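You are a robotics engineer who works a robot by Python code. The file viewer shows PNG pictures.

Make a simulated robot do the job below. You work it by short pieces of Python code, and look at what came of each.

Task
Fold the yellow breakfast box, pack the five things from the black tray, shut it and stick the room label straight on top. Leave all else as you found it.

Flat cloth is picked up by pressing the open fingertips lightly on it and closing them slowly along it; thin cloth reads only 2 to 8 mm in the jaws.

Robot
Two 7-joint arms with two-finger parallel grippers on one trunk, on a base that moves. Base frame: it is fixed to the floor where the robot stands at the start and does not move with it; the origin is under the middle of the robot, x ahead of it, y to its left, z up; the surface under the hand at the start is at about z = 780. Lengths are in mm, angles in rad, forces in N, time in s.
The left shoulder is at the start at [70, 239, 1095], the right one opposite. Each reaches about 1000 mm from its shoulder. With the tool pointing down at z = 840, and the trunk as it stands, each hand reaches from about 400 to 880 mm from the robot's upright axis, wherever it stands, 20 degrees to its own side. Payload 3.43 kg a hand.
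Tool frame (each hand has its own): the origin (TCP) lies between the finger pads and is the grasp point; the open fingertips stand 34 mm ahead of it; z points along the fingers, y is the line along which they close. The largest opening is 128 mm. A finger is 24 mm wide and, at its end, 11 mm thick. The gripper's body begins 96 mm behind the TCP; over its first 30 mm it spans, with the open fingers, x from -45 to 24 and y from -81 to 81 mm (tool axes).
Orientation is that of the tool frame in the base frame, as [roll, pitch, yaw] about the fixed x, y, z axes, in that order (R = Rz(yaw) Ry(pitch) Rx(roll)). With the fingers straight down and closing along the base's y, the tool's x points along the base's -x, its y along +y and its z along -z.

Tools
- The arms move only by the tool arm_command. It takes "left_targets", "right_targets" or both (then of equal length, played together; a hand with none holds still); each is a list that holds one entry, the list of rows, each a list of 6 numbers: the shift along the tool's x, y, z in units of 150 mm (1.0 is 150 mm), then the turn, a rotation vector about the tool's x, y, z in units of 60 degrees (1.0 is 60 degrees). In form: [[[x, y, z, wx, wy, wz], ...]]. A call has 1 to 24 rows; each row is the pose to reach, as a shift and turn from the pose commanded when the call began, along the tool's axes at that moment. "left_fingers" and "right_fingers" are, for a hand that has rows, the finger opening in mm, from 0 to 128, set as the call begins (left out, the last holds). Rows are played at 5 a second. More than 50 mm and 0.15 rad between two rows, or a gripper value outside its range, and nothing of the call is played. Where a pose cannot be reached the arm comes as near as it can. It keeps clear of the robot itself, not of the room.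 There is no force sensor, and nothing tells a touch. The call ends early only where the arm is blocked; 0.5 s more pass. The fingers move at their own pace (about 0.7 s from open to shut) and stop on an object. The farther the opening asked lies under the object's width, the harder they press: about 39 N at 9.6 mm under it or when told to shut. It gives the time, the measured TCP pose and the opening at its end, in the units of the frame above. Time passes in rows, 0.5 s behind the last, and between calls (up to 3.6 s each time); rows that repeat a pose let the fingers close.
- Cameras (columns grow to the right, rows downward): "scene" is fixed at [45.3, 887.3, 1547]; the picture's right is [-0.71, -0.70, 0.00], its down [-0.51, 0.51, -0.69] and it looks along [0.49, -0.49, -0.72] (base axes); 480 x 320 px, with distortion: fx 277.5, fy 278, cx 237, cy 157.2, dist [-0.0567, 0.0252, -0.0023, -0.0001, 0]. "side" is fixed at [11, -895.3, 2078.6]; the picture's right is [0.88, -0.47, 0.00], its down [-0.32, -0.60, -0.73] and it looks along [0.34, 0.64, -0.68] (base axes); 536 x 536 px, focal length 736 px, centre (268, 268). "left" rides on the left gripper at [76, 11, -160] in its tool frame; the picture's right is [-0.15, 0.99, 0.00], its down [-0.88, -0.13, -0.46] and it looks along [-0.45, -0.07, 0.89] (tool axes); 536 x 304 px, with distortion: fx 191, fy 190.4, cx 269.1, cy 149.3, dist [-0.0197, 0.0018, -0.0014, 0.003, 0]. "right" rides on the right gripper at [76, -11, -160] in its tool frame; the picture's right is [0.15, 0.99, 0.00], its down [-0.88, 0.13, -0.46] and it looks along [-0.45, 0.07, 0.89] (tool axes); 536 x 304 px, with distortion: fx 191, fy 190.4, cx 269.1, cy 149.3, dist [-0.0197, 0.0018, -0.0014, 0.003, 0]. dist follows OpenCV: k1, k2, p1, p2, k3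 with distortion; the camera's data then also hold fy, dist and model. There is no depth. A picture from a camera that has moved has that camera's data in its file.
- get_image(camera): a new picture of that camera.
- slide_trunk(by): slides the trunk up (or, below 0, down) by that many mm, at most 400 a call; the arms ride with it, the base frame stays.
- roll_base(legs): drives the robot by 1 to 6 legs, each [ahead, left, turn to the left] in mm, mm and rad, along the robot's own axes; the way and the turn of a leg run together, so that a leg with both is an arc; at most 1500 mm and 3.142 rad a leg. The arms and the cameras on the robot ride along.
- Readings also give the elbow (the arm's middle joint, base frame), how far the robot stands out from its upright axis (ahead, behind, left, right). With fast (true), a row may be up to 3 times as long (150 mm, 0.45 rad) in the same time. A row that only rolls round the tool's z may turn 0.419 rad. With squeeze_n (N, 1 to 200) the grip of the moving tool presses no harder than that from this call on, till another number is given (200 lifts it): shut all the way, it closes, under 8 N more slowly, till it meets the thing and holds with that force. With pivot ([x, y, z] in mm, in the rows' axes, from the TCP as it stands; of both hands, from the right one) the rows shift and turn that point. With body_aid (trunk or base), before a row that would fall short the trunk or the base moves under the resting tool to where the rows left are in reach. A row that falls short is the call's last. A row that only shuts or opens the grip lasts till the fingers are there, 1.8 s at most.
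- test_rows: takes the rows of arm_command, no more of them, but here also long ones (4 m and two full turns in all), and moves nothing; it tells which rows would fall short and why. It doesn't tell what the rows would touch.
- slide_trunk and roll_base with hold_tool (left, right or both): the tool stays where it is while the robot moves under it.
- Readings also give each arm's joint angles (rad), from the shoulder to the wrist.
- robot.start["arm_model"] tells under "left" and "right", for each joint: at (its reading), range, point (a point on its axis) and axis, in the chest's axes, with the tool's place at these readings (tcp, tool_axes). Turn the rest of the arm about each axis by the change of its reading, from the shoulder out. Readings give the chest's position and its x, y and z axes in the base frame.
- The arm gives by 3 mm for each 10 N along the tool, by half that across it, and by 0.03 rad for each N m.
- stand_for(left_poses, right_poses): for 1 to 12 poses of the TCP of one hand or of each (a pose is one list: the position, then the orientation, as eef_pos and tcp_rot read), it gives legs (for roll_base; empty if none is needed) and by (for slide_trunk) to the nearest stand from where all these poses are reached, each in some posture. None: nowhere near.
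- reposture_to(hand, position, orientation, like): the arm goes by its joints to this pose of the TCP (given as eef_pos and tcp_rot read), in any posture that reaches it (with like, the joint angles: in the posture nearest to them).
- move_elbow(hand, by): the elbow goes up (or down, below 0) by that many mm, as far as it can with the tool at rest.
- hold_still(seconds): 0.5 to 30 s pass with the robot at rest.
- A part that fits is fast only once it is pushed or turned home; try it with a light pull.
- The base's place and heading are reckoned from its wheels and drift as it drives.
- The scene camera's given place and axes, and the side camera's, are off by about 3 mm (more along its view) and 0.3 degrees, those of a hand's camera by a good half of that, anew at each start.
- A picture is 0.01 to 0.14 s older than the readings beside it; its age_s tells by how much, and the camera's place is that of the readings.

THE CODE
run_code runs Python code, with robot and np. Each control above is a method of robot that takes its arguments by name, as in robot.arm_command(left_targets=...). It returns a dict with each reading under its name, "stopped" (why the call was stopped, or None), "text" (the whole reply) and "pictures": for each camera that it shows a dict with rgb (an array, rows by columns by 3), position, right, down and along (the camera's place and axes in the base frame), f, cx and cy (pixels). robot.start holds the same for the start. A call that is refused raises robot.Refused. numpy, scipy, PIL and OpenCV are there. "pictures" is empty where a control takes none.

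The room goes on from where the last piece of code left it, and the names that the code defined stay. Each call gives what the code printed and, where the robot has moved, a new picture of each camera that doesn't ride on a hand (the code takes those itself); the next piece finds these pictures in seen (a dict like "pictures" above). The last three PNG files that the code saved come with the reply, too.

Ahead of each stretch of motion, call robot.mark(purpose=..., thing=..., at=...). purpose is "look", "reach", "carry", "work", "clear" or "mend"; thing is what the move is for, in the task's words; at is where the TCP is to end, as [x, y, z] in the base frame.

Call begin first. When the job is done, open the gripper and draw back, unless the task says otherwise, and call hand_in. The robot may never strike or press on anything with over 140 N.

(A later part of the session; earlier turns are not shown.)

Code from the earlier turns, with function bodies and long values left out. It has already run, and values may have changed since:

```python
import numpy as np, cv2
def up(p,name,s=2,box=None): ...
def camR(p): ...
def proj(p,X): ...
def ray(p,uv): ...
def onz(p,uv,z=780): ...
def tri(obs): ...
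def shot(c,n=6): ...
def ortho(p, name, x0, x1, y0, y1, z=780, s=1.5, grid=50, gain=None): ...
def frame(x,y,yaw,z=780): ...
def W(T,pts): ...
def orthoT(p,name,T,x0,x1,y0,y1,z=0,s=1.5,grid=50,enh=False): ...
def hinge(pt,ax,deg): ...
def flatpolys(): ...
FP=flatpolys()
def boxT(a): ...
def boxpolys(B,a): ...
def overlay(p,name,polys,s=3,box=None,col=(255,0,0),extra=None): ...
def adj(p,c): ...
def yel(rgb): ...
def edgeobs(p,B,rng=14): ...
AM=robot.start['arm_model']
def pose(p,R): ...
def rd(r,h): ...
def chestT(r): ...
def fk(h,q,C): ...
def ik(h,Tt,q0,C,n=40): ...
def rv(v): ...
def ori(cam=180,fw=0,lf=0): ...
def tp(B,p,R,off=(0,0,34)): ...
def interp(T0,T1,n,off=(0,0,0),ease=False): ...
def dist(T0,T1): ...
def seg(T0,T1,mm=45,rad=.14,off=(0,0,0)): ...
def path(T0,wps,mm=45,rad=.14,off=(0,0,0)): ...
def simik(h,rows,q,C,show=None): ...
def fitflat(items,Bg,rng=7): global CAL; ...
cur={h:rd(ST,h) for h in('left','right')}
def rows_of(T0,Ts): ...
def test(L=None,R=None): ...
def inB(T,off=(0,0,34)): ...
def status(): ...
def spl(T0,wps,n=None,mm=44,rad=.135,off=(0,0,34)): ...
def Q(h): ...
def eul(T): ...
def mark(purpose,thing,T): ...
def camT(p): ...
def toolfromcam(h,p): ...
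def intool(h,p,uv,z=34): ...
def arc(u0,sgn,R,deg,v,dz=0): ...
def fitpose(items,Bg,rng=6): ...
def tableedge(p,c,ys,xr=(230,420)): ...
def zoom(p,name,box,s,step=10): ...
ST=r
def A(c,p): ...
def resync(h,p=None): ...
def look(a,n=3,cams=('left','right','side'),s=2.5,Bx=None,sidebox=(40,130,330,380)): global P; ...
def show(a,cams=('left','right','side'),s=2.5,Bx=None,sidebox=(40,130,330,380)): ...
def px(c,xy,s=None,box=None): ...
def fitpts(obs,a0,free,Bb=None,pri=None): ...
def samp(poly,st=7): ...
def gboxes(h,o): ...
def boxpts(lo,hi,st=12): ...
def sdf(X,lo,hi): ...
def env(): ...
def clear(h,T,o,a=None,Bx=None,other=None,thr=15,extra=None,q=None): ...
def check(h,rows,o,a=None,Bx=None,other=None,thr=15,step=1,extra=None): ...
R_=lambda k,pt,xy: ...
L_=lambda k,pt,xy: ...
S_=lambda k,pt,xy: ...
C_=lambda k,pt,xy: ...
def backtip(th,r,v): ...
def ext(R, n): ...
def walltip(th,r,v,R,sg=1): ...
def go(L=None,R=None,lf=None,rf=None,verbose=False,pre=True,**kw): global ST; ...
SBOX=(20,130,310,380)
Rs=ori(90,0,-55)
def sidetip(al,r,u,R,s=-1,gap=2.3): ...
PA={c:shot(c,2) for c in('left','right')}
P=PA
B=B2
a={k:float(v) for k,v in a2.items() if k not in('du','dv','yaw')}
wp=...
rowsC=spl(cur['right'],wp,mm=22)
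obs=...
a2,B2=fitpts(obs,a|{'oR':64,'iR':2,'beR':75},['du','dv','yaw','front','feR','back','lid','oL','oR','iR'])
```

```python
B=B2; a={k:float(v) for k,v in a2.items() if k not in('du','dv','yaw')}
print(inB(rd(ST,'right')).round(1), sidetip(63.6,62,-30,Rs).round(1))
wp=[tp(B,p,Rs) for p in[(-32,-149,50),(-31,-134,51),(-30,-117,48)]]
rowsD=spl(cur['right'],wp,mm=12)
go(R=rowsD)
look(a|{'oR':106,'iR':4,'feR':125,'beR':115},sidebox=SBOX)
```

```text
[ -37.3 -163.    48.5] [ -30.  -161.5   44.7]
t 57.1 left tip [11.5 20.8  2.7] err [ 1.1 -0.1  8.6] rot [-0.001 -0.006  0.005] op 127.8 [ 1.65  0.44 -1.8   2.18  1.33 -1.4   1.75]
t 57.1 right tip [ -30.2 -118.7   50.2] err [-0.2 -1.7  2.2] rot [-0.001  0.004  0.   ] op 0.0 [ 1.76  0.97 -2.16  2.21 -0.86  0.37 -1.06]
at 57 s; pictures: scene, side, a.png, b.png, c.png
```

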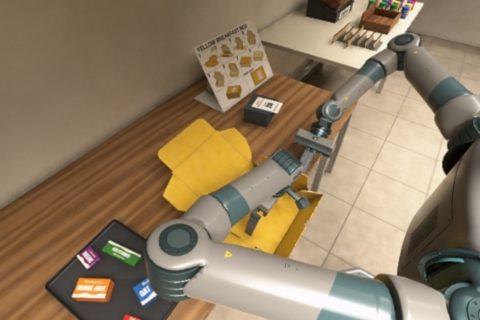

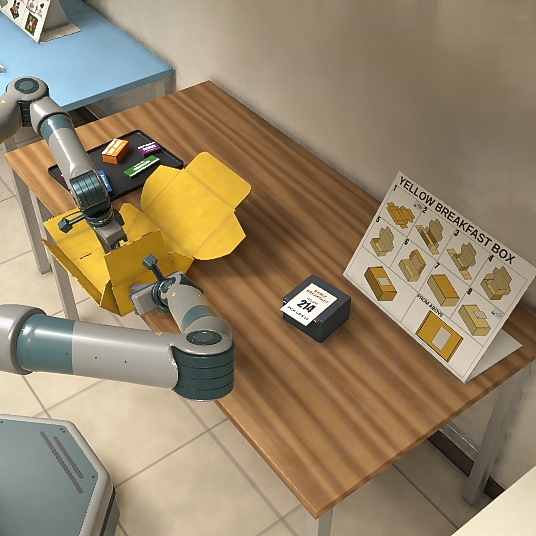

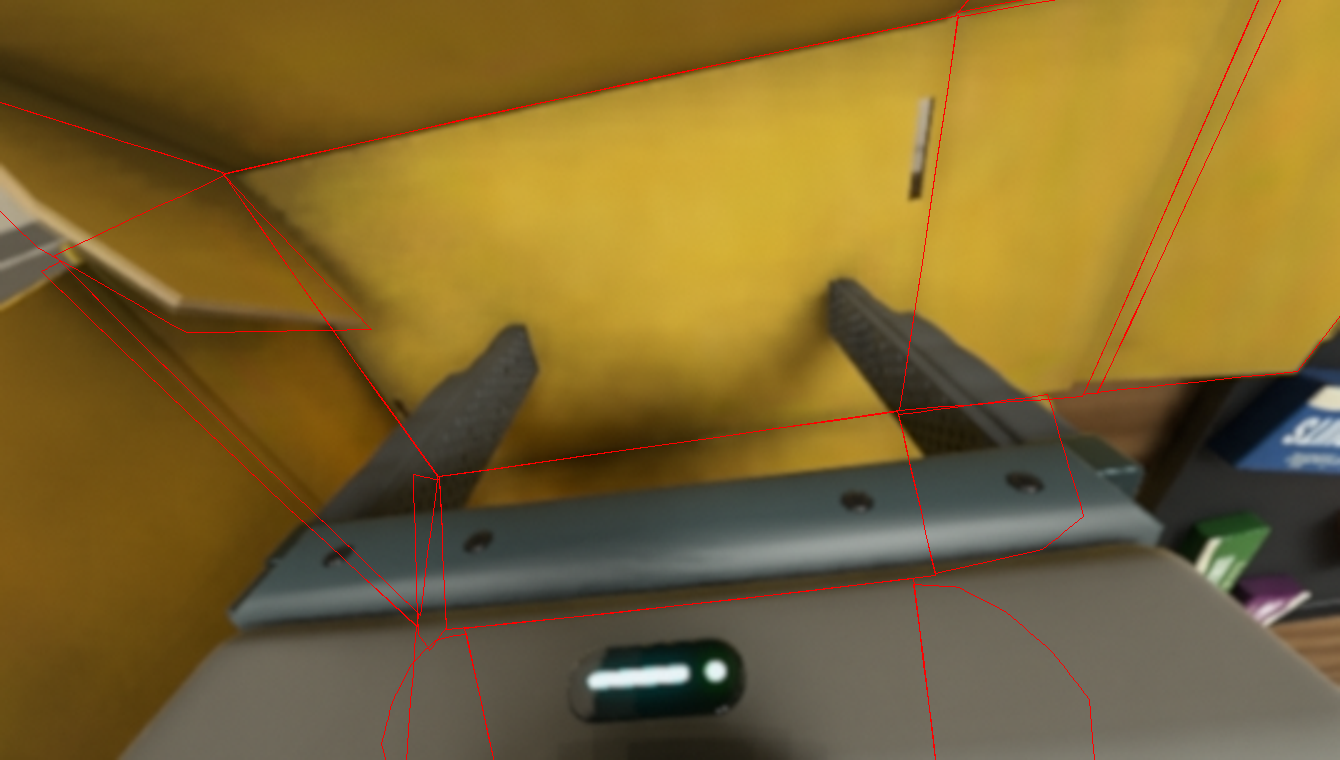

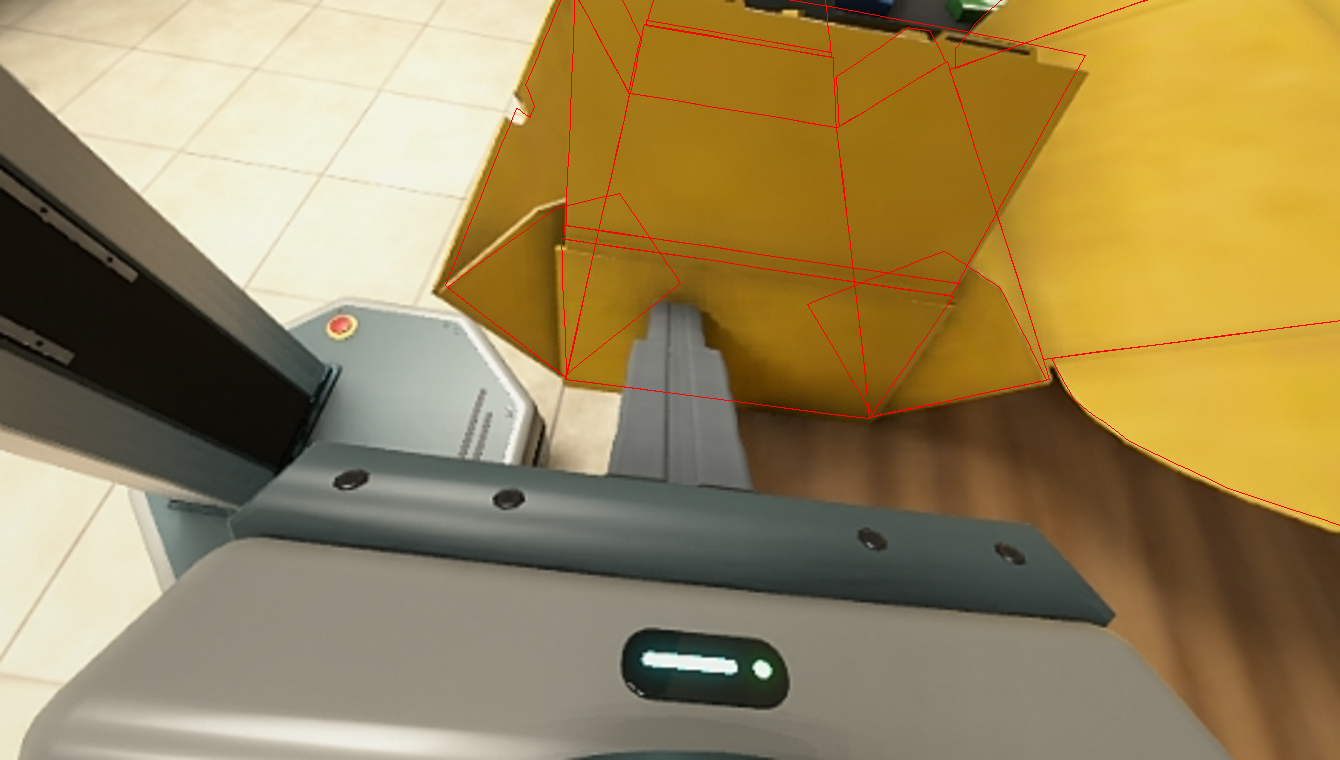

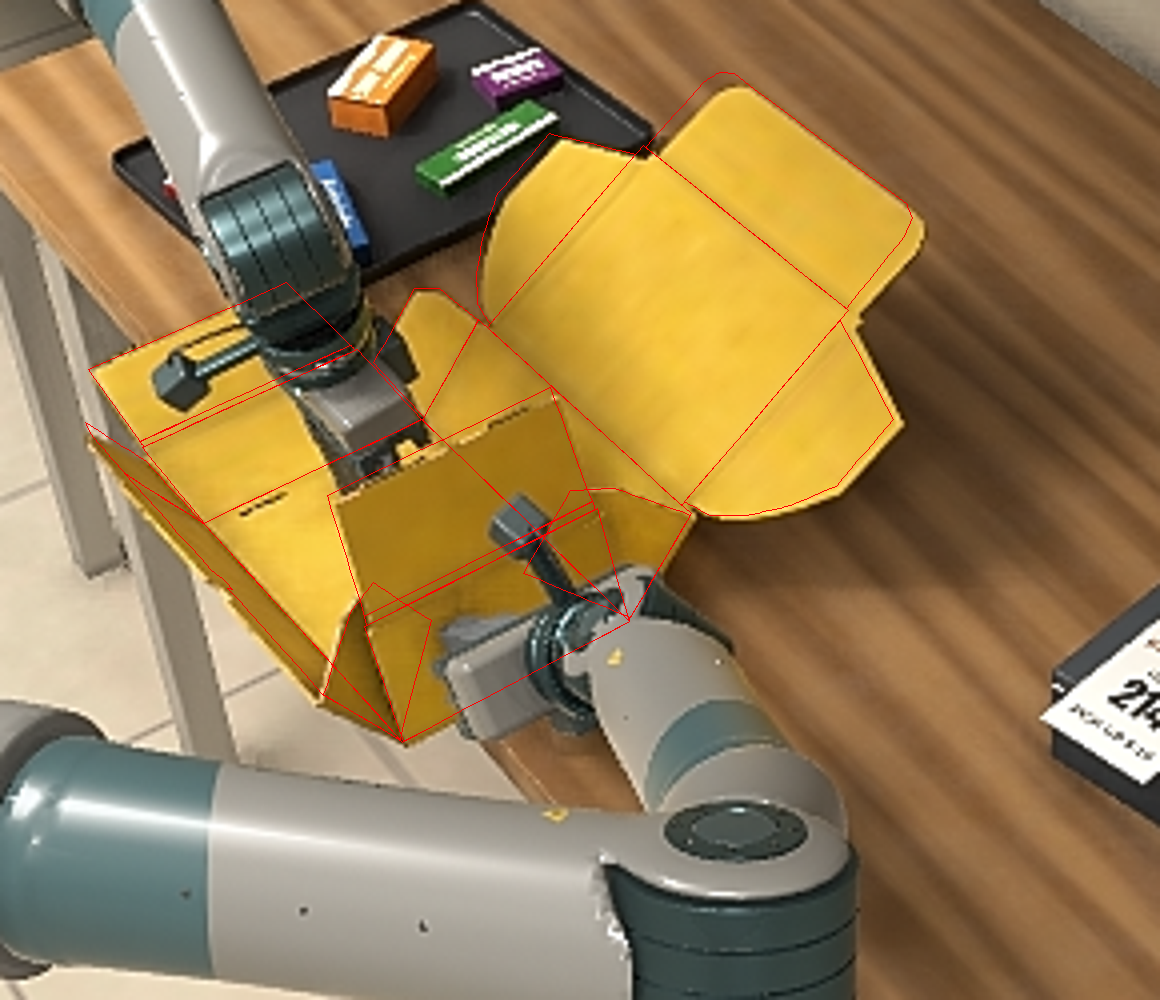

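```python
def com(a):
    T=boxT(a);m=0;s=np.zeros(3)
    for k,v in FP.items():
        x,y=v[:,0],v[:,1];x1,y1=np.roll(x,-1),np.roll(y,-1);c=x*y1-x1*y;Ar=c.sum()/2
        cx,cy=((x+x1)*c).sum()/6/Ar,((y+y1)*c).sum()/6/Ar
        m+=abs(Ar);s+=abs(Ar)*W(T[k],[cx,cy,0])
    return m,(s/m).round(1)
print(com(a|{'oR':55,'feR':72,'beR':68,'back':50,'lid':-18,'front':60}))
print(com(a|{'oR':55,'feR':72,'beR':68,'back':45,'lid':-20,'front':60}))
print(com(a|{'oR':90,'iR':180,'oL':90,'iL':180,'feR':90,'beR':90,'feL':90,'beL':90,'back':90,'lid':-15,'front':90}))
print(np.round(AM['left']['range'],2).tolist(),np.round(AM['right']['range'],2).tolist())
Bi=np.linalg.inv(B)
print({k:(W(Bi,v).min(0).round(),W(Bi,v).max(0).round()) for k,v in env().items()})
print(W(Bi,chestT(ST)[:3,3]).round(), (Bi@chestT(ST))[:3,0])
I=orthoT(A('side',P['side']),'a.png',B,-250,450,-400,650,z=15,s=1.2)
P['scene']=shot('scene',3)
I=orthoT(A('scene',P['scene']),'b.png',B,-250,450,-400,650,z=15,s=1.2)
```

```text
(np.float64(226098.5), array([70.2,  5.5, 55.2]))
(np.float64(226098.5), array([74.1,  5.5, 49.9]))
(np.float64(226098.5), array([34. ,  0. , 77.7]))
[[-1.15, 2.97], [-0.4, 2.57], [-2.57, 2.57], [0.03, 2.51], [-2.86, 2.86], [-2.01, 2.01], [-3.0, 3.0]] [[-1.15, 2.97], [-0.4, 2.57], [-2.57, 2.57], [0.03, 2.51], [-2.86, 2.86], [-2.01, 2.01], [-3.0, 3.0]]
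{'stand': (array([ 214., -494.,   12.]), array([ 337., -361.,   72.])), 'label': (array([ 183., -479.,   71.]), array([ 310., -384.,   73.]))}
[-487.  -34.  314.] [ 1.    -0.016 -0.002]
at 57 s; pictures: a.png, b.png
```

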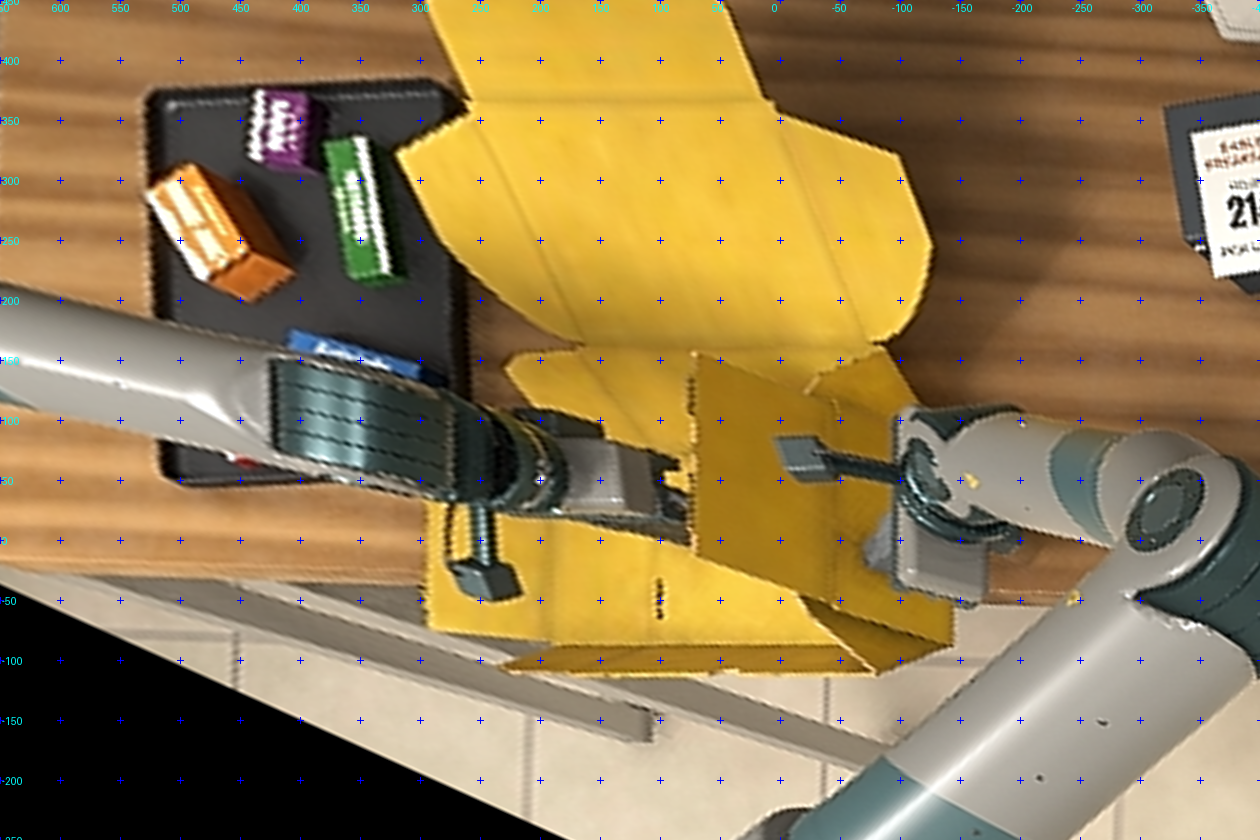

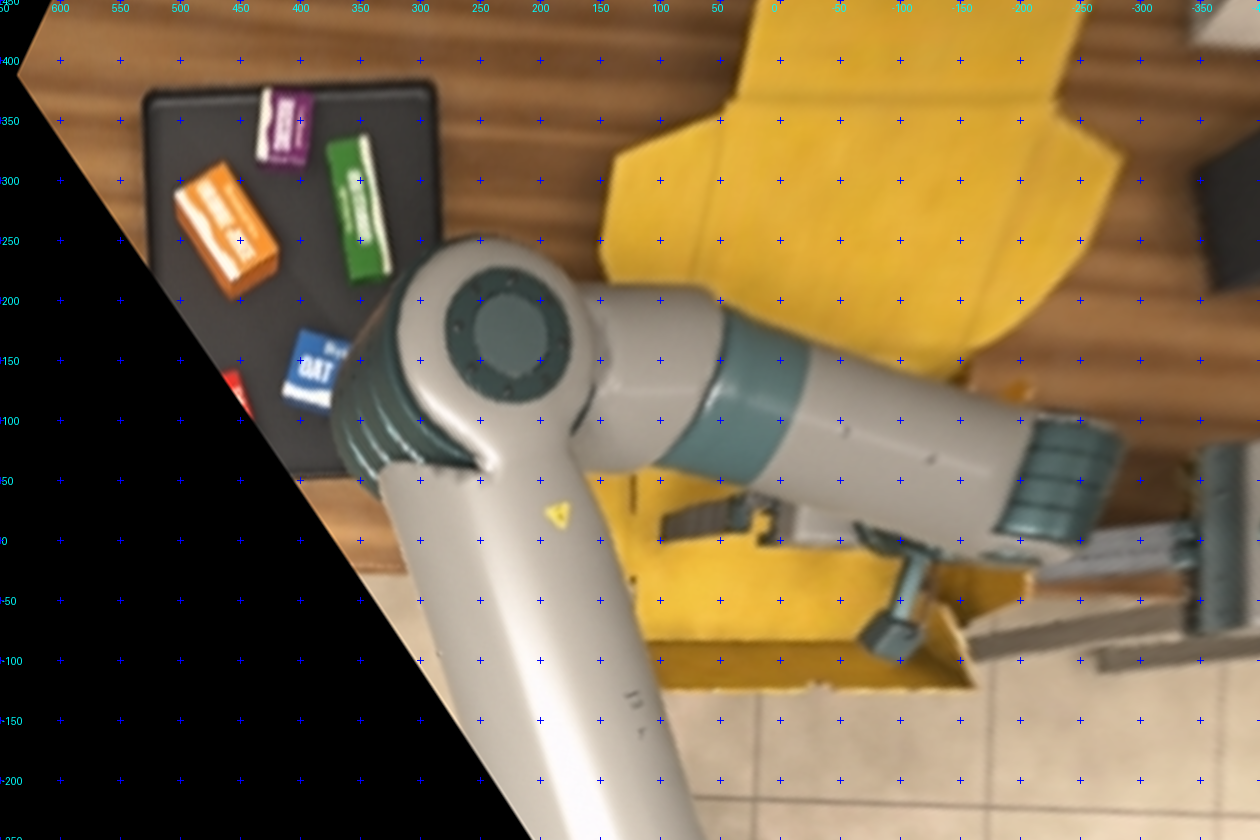

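```python
def earpt(th,r,n,l,sg,s):
    "point in box frame: wall sg (+1 back,-1 front) at angle th, r up the wall, n inward of it, l outward past the ear hinge on side s"
    t=np.radians(th);return np.array([sg*(82+r*np.cos(t)-n*np.sin(t)),s*(124+l),r*np.sin(t)+n*np.cos(t)])
# tray as obstacle
TRAY=W(B,np.array([[u,v,z] for u in np.arange(50,385,10) for v in np.arange(280,530,10) for z in([17] if (u<60 or v<290) else [30])],float))
env0=env
def env():
    E=env0();E['tray']=TRAY;return E
aF=a|{'oR':52,'iR':3,'feR':72,'beR':68,'front':60,'back':50,'lid':-18}
RHr=ori(90,0,-15)
w1=[tp(B,(-30,-165,46),Rs),tp(B,(-25,-225,70),ori(90,0,-52)),tp(B,(-10,-258,130),ori(90,0,-44)),tp(B,(5,-235,180),ori(90,0,-35))]
R1=spl(cur['right'],w1)
w2=[tp(B,(20,-120,165),ori(90,0,-22)),tp(B,(25,-15,90),RHr),tp(B,(25,5,25),RHr),tp(B,(25,5,-8),RHr,(-12,0,34))]
R2=spl(R1[-1],w2)
Le=ori(270,0,62)
Lup=B@pose([0,0,0],np.eye(3));Lup=cur['left'].copy();Lup[:3,3]+=[0,0,45]
Lup2=tp(B,(20,50,85),ori(188,9,5))
L1=[cur['left']]*(len(R1)-2)+[Lup,Lup2]
w3=[tp(B,(55,150,120),ori(225,5,28)),tp(B,(105,228,90),ori(260,0,52)),tp(B,(136,226,42),Le),tp(B,earpt(50,52,-29,72,1,1),Le)]
L2=spl(L1[-1],w3)
print(len(R1),len(R2),len(L2))
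check('right',R1,0,aF,other=(L1,128),thr=14)
print()
n=max(len(R2),len(L2));R2=spl(R1[-1],w2,n);L2=spl(L1[-1],w3,n)
check('right',R2,70,aF,other=(L2,40),thr=14)
print()
check('left',L1[-2:]+L2,0,aF,thr=14)
simik('right',R1+R2,Q('right'),chestT(ST));simik('left',L1+L2,Q('left'),chestT(ST))
test(L=(L1+L2)[-24:],R=(R1+R2)[-24:])
```

```text
6 9 15
0 [ -30. -159.   46.] f-/bR:-5 f+/oR:-5 f+/bR:-5 f-/oR:-4 F+/iR:-3 F-/iR:-3 f+/iR:-2 f-/iR:-2
1 [ -28. -199.   55.] f+/iR:13 f-/iR:13 f+/bR:13 f-/bR:13
2 [ -23. -233.   78.] 
3 [ -15. -254.  112.] 
4 [  -5. -255.  149.] 
5 [   5. -235.  180.] 

0 [   9. -213.  179.] 
1 [  12. -190.  177.] 
2 [  15. -168.  174.] 
3 [  18. -146.  171.] 
4 [  20. -124.  166.] 
5 [  21. -102.  159.] 
6 [ 22. -81. 149.] 
7 [ 23. -61. 137.] 
8 [ 24. -42. 122.] 
9 [ 25. -26. 105.] 
10 [ 25. -13.  86.] 
11 [25. -5. 63.] 
12 [25.  1. 40.] 
13 [25.  8. 17.] 
14 [25. 17. -5.] f+/table:-6 f-/table:-6 f+/base:-5 f-/base:-2 f+/back:12

0 [10. 21. 39.] 
1 [20. 50. 85.] 
2 [25. 68. 95.] 
3 [ 30.  86. 104.] 
4 [ 36. 103. 111.] 
5 [ 42. 119. 116.] 
6 [ 48. 134. 119.] 
7 [ 55. 149. 120.] 
8 [ 61. 165. 119.] 
9 [ 68. 182. 117.] 
10 [ 75. 198. 113.] 
11 [ 83. 213. 107.] 
12 [ 92. 223. 100.] 
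13 [103. 228.  92.] 
14 [119. 228.  74.] 
15 [135. 226.  45.] 
16 [138. 196.  21.] f+/beL:2 f-/beL:11 body/tray:13 f+/table:13 f-/table:13
 right n 21 err 0.0 margin 0.30 [ 1.98  0.13 -2.27  1.89 -1.27  0.61 -0.09] elbow [ 356.  165. 1248.]
 left n 21 err 0.0 margin 0.29 [ 1.24  1.01 -1.51  1.43  2.57 -1.07  1.55] elbow [  51.  980. 1017.]
every row is in reach
at 57 s; pictures: scene, side
```

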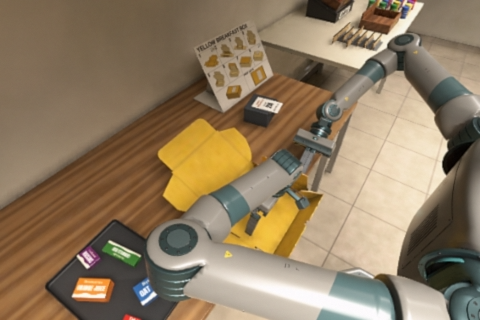

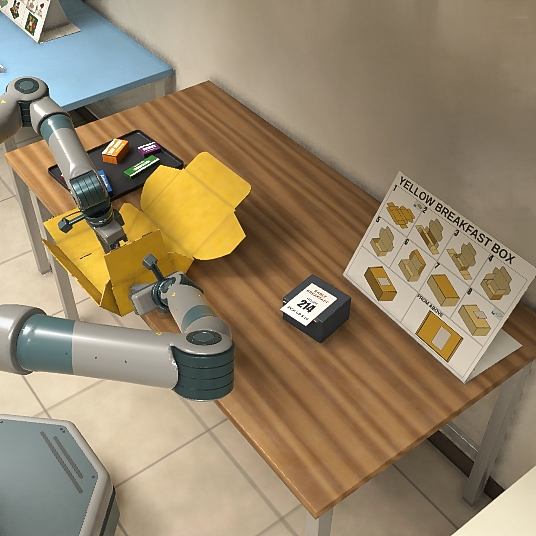

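```python
mark('clear','yellow breakfast box: right side wall',R1[-1]); go(L=L1,R=R1)
look(aF,sidebox=SBOX)
```

```text
Traceback (most recent call last):
  File "code66", line 2, in <module>
    mark('clear','yellow breakfast box: right side wall',R1[-1]); go(L=L1,R=R1)
                                                                  ~~^^^^^^^^^^^
  File "code50", line 16, in go
    r=robot.arm_command(**a);ST=r
Refused: row 6 steps farther than a row can; nothing moved
at 57 s; pictures: scene, side
```

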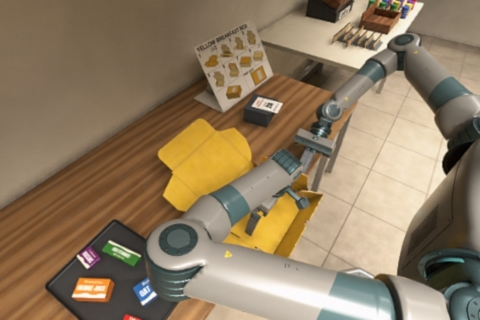

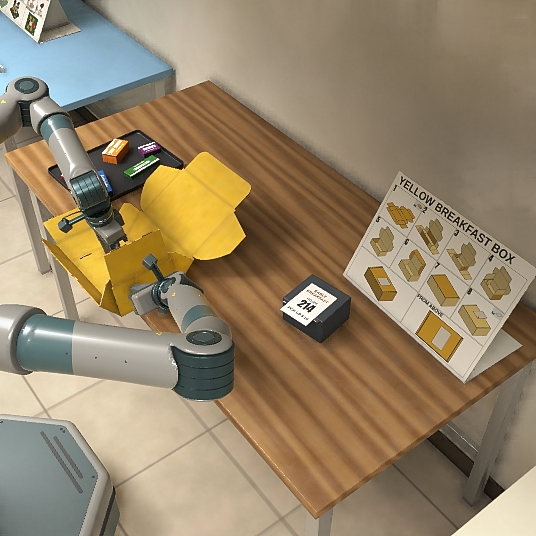

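```python
Lup=cur['left'].copy();Lup[:3,3]+=[0,0,30]
Lup2=tp(B,(16,34,66),ori(184,9,3))
print(dist(Lup,Lup2))
L1=[cur['left']]*(len(R1)-2)+[Lup,Lup2]
mark('clear','yellow breakfast box: right side wall',R1[-1]); go(L=L1,R=R1)
look(aF,sidebox=SBOX)
```

```text
(np.float64(44.90976549819717), 0.11741378384411175)
t 59.1 left tip [13.8 34.5 66.1] err [-2.2  0.5  0.1] rot [ 0.002  0.001 -0.007] op 128.0 [ 1.73  0.52 -1.7   2.2   1.48 -1.41  1.76]
t 59.1 right tip [   4.3 -234.7  182. ] err [-0.7  0.3  2. ] rot [-0.004  0.005 -0.004] op 0.0 [ 2.17  1.06 -2.08  2.09 -0.9   0.99 -0.78]
at 59 s; pictures: scene, side, a.png, b.png, c.png
```

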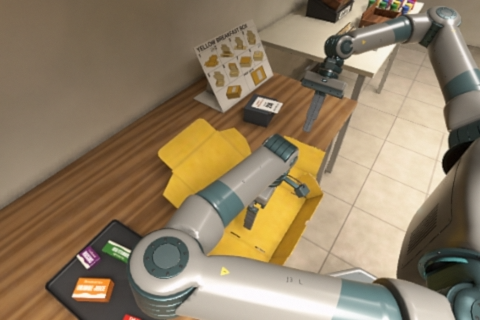

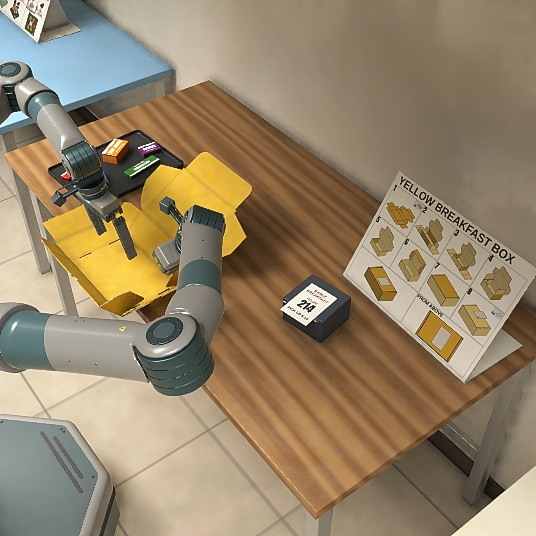

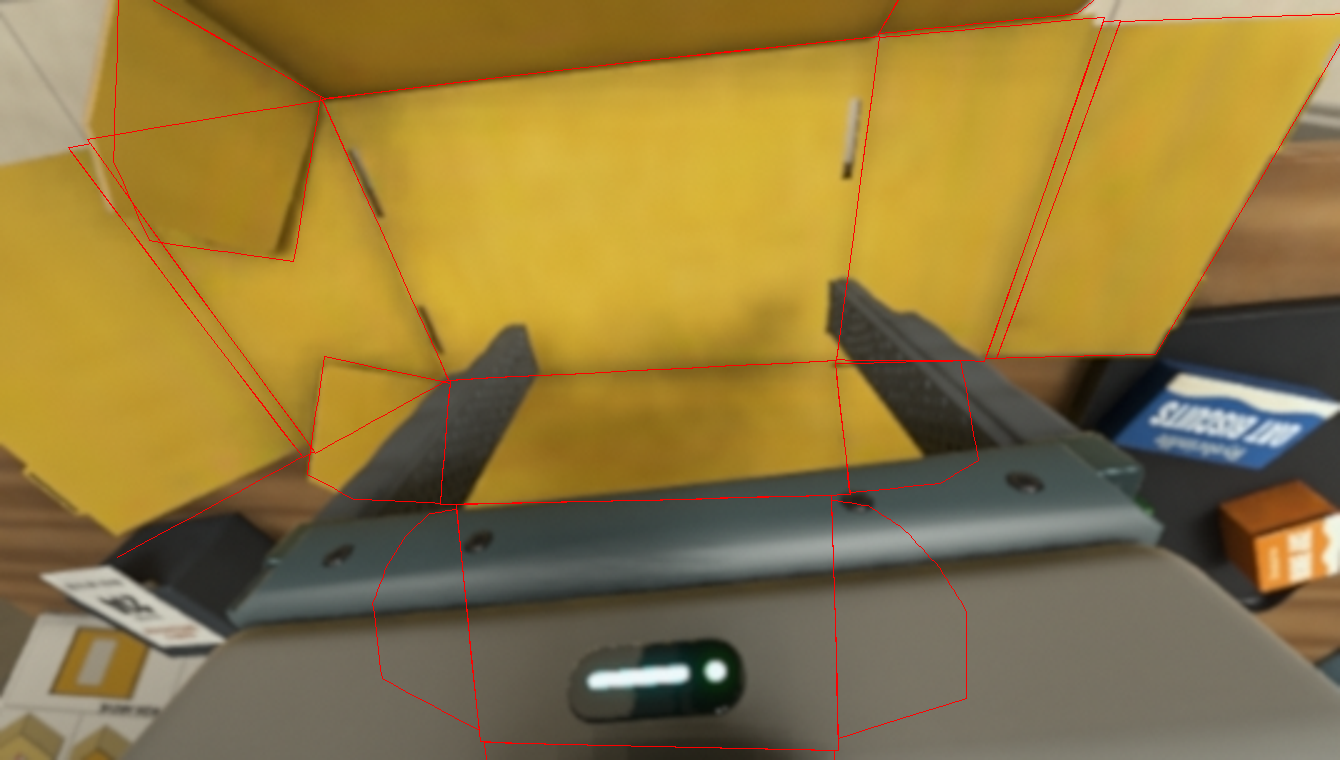

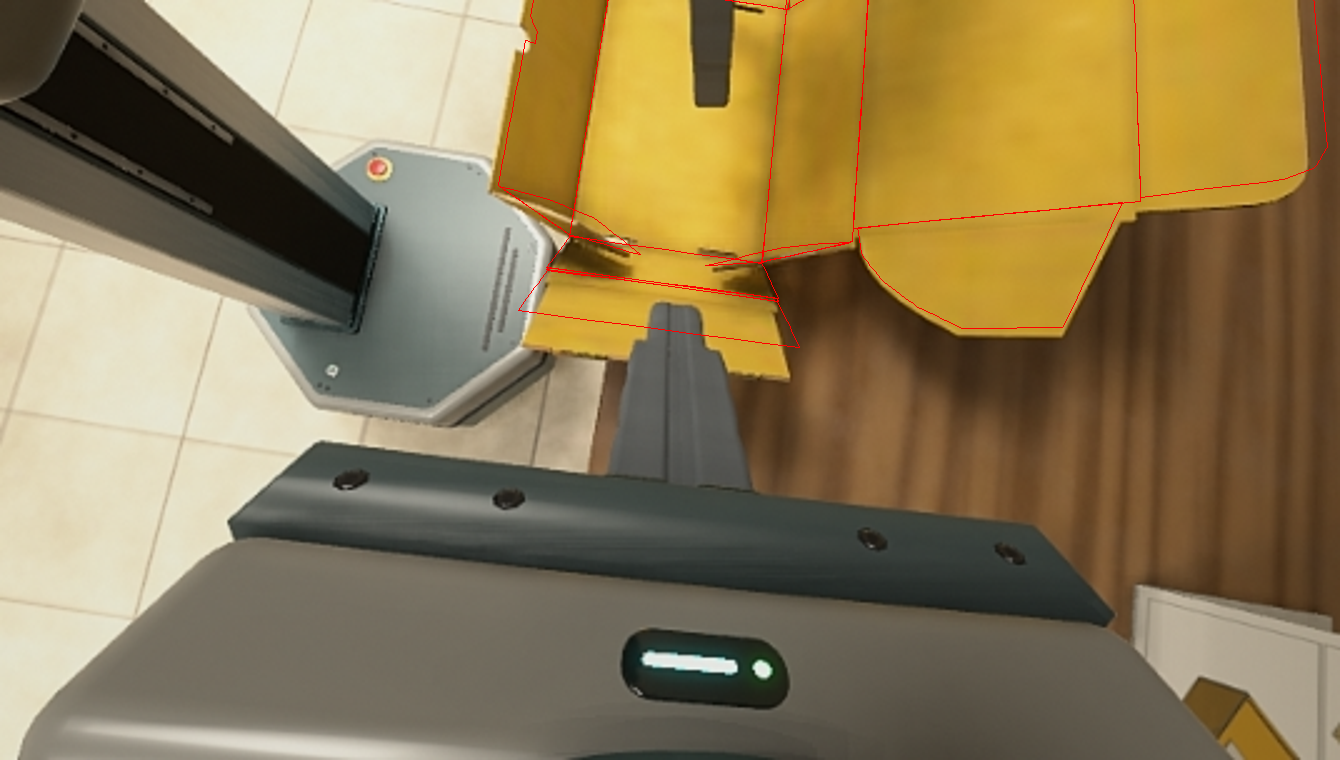

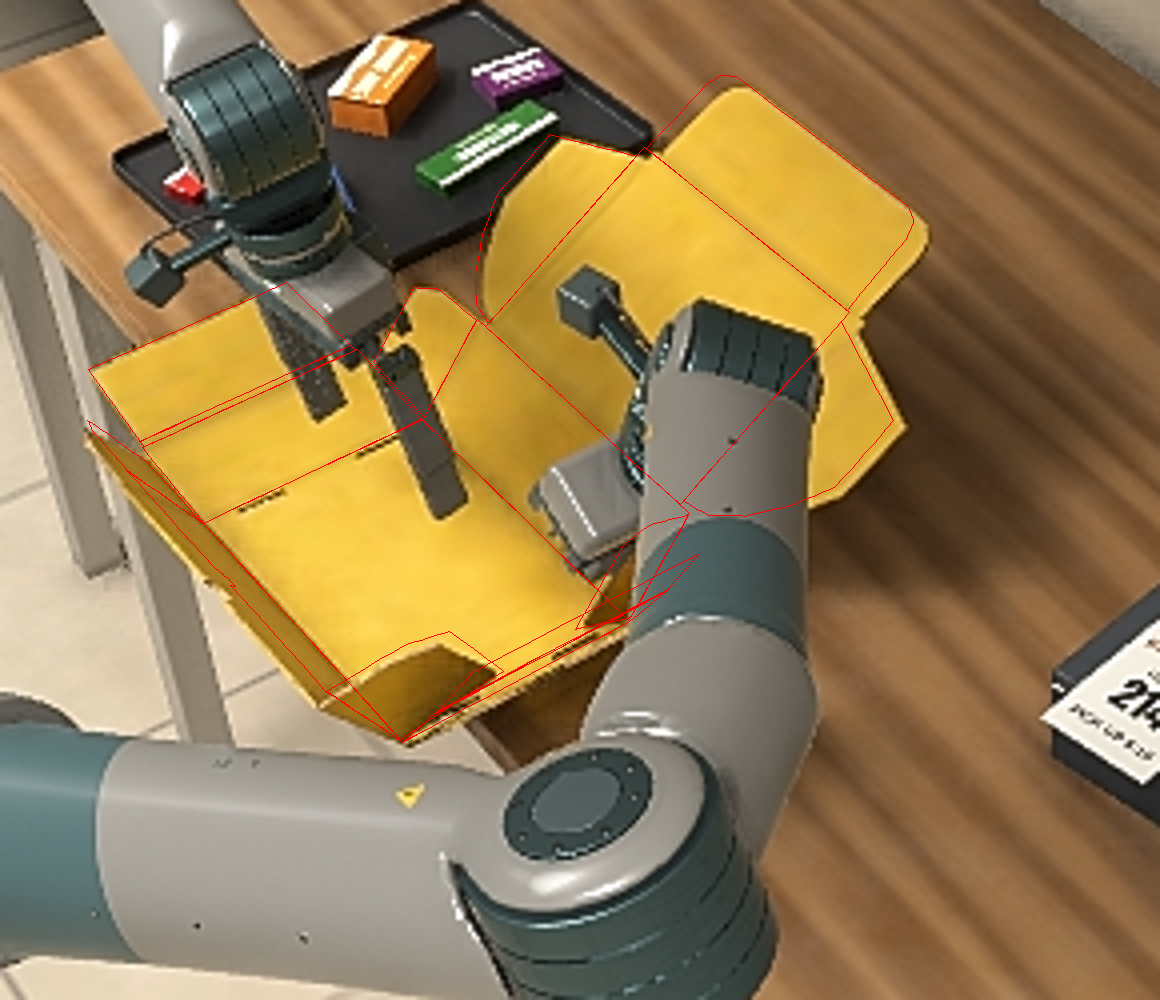

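```python
obs=[R_('iR',(-76,-293.5),(524,346)),R_('iR',(76,-293.5),(789,380)),R_('front',(-162,-124),(490,191)),R_('back',(162,-124),(853,246)),R_('dR',(234,-188),(958,336)),R_('dR',(288,-188),(1063,337)),
 L_('base',(-60,-119),(353,150)),L_('base',(-27,-119),(382,216)),L_('base',(27,-119),(421,307)),L_('base',(60,-119),(442,352)),L_('base',(-60,119),(855,99)),L_('base',(-27,119),(847,178)),
 L_('iL',(76,293.5),(1157,354)),L_('iR',(76,-293.5),(118,535)),L_('feR',(-84.5,-201),(280,252)),L_('beR',(84.5,-201),(325,360)),L_('beR',(145,-201),(308,478)),
 S_('front',(-162,-124),(320,706)),S_('feR',(-84.5,-201),(496,677)),S_('feR',(-145,-201),(441,645)),S_('beR',(84.5,-201),(584,621)),
 S_('dR',(288,-188),(906,429)),S_('dL',(288,188),(560,140)),S_('beL',(145,201),(418,290)),S_('iL',(-76,293.5),(92,372))]
a2,B2=fitpts(obs,aF,['du','dv','yaw','front','feR','back','beR','lid','oL','oR','iR','beL'])
B=B2; a={k:float(v) for k,v in a2.items() if k not in('du','dv','yaw')}
show(a,sidebox=SBOX)
th=a['back']
w2=[tp(B,(20,-120,160),ori(90,0,-22)),tp(B,(25,-10,85),RHr),tp(B,(25,5,22),RHr,(-12,0,34)),tp(B,(25,5,-8),RHr,(-12,0,34))]
w3=[tp(B,(55,150,115),ori(225,5,28)),tp(B,(105,228,85),ori(260,0,52)),tp(B,(134,230,42),Le),tp(B,earpt(th,54,-29,84,1,1),Le)]
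n=max(len(spl(cur['right'],w2)),len(spl(cur['left'],w3)));R2=spl(cur['right'],w2,n-2);R2=R2[:-1]+seg(R2[-2],R2[-1],mm=13);L2=spl(cur['left'],w3,n)
check('right',R2,70,a,other=(L2,40),thr=14);print();check('left',L2,0,a,thr=14)
```

```text
{'du': np.float64(0.3), 'dv': np.float64(-1.8), 'yaw': np.float64(0.0), 'front': np.float64(54.7), 'feR': np.float64(70.2), 'back': np.float64(48.4), 'beR': np.float64(69.4), 'lid': np.float64(-20.0), 'oL': np.float64(6.6), 'oR': np.float64(38.9), 'iR': np.float64(15.9), 'beL': np.float64(-5.6)} res [-1.4 -0.2  0.3 -0.2  0.5 -0.5  0.4 -0.2  1.4 -1.1 -1.6 -1.  -0.  -0.1  0.1  0.2  0.5 -0.1  0.3  0.3 -0.6 -0.1 -0.9 -0.7 -1.3  0.6 -0.4 -0.9 -2.4  2.6 -0.6
  0.3  0.4  0.3 -0.1 -1.   1.2 -1.2 -0.3 -1.4 -1.7  1.2 -0.8  0.  -0.1  0.7 -0.   0.  -0.7 -0.5]
0 [   9. -207.  179.] 
1 [  13. -182.  175.] 
2 [  16. -157.  170.] 
3 [  19. -132.  163.] 
4 [  21. -106.  155.] 
5 [ 22. -82. 144.] 
6 [ 23. -59. 130.] 
7 [ 24. -38. 114.] 
8 [ 25. -18.  95.] 
9 [25. -2. 73.] 
10 [25. 11. 49.] 
11 [25. 17. 23.] 
12 [25. 17. 13.] f+/base:12 f-/base:12 f+/table:13 f-/table:13
13 [25. 17.  4.] f+/base:3 f-/base:3 f+/table:3 f-/table:3 f+/back:12
14 [25. 17. -5.] f+/table:-6 f-/table:-6 f+/base:-5 f-/base:-2 f+/back:12

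0 [21. 56. 79.] 
1 [26. 75. 91.] 
2 [ 32.  93. 100.] 
3 [ 38. 111. 107.] 
4 [ 45. 127. 112.] 
5 [ 52. 143. 115.] 
6 [ 59. 159. 115.] 
7 [ 66. 175. 113.] 
8 [ 73. 192. 109.] 
9 [ 81. 207. 104.] 
10 [ 90. 219.  97.] 
11 [100. 227.  89.] 
12 [114. 229.  75.] 
13 [131. 230.  49.] 
14 [140. 208.  21.] f+/beL:6 body/tray:13 f+/table:13 f-/table:13 f-/beL:13
at 59 s; pictures: a.png, b.png, c.png
```

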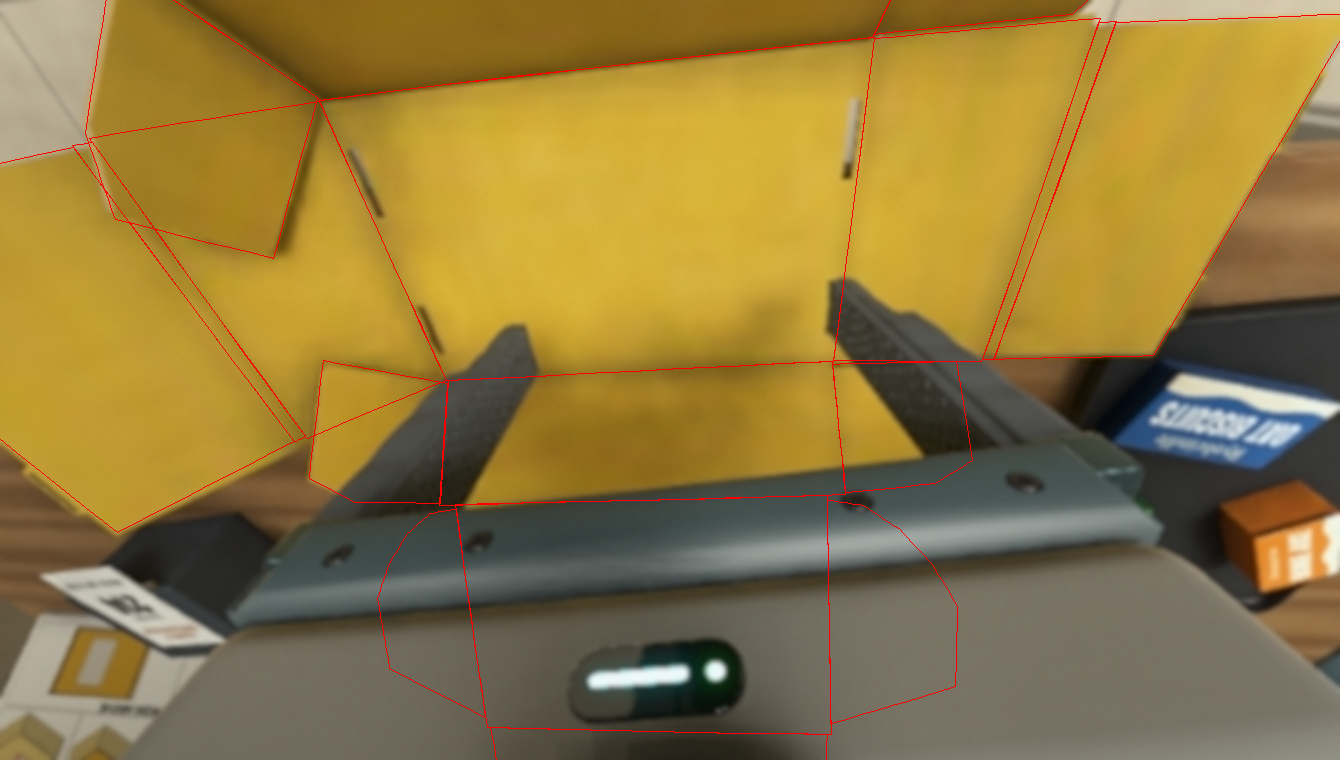

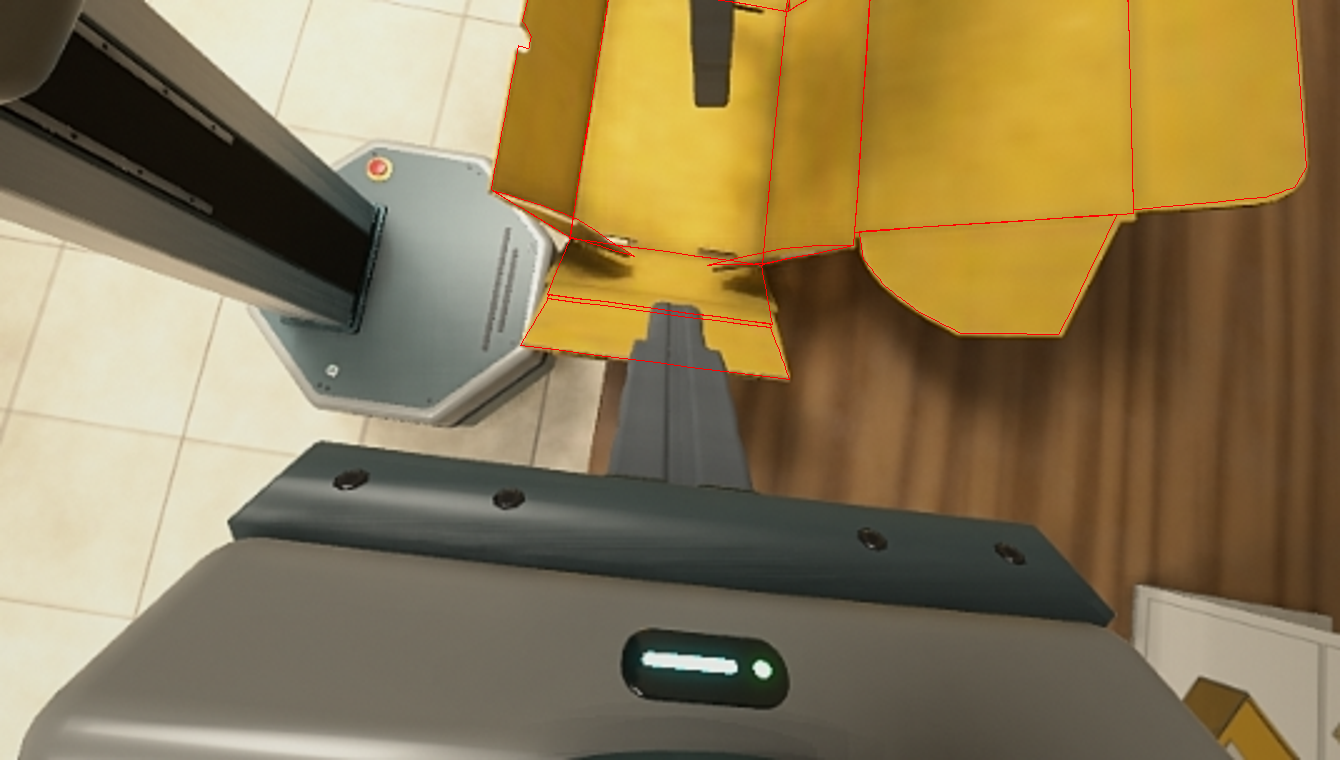

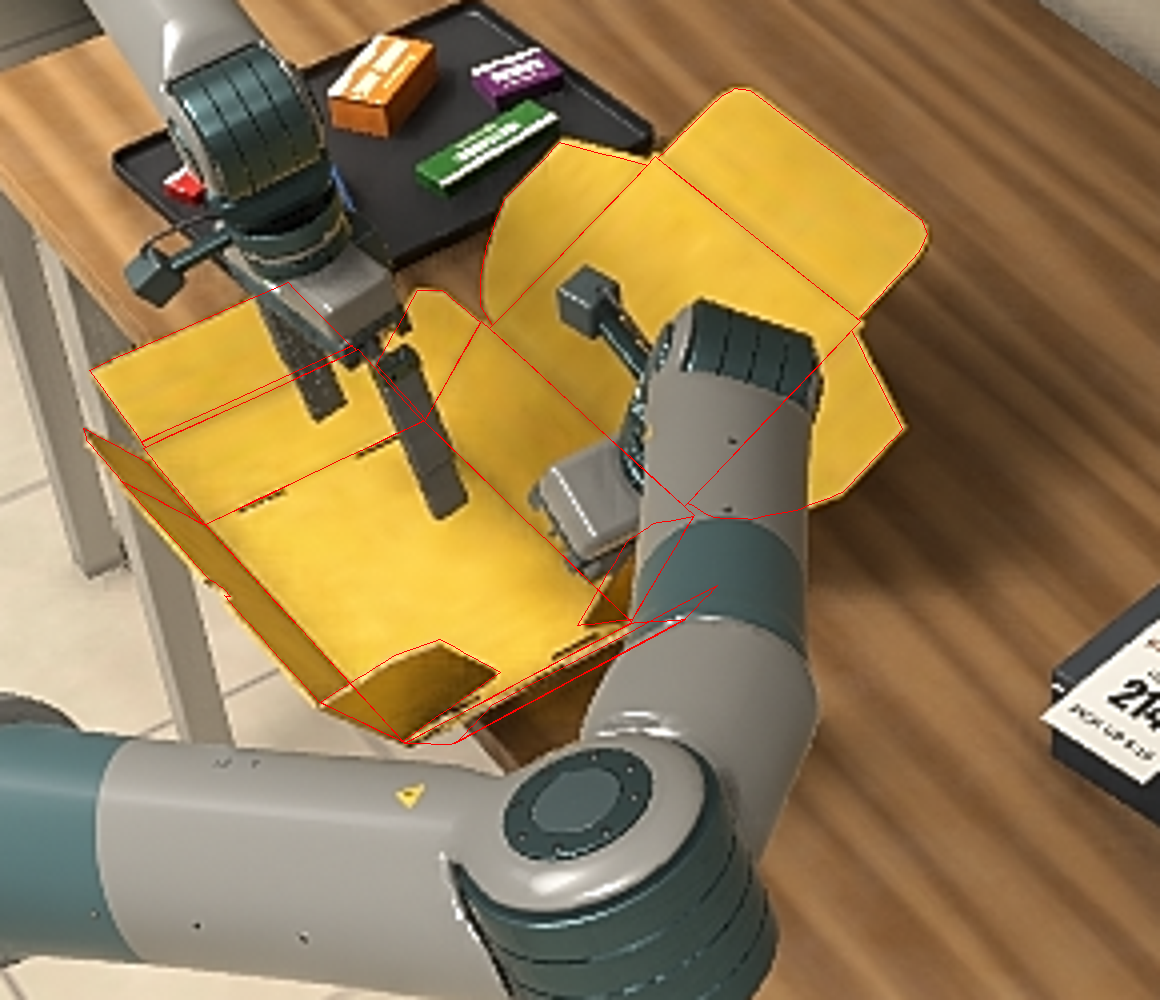

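```python
a.update(oR=46,iR=2)
mark('reach','yellow breakfast box: left back ear',L2[-1]); go(L=L2,R=R2,lf=0,rf=70)
look(a,sidebox=SBOX)
```

```text
t 62.8 left tip [137.3 210.6  18.6] err [-2.2  2.6 -2.5] rot [ 0.    -0.002 -0.003] op 0.0 [ 1.22  1.03 -1.49  1.43  2.56 -1.08  1.54]
t 62.8 right tip [25.4 19.   3. ] err [0.4 2.4 7.9] rot [-0.003 -0.002 -0.001] op 69.4 [ 2.01  0.14 -2.27  1.92 -1.26  0.6  -0.09]
at 63 s; pictures: scene, side, a.png, b.png, c.png
```

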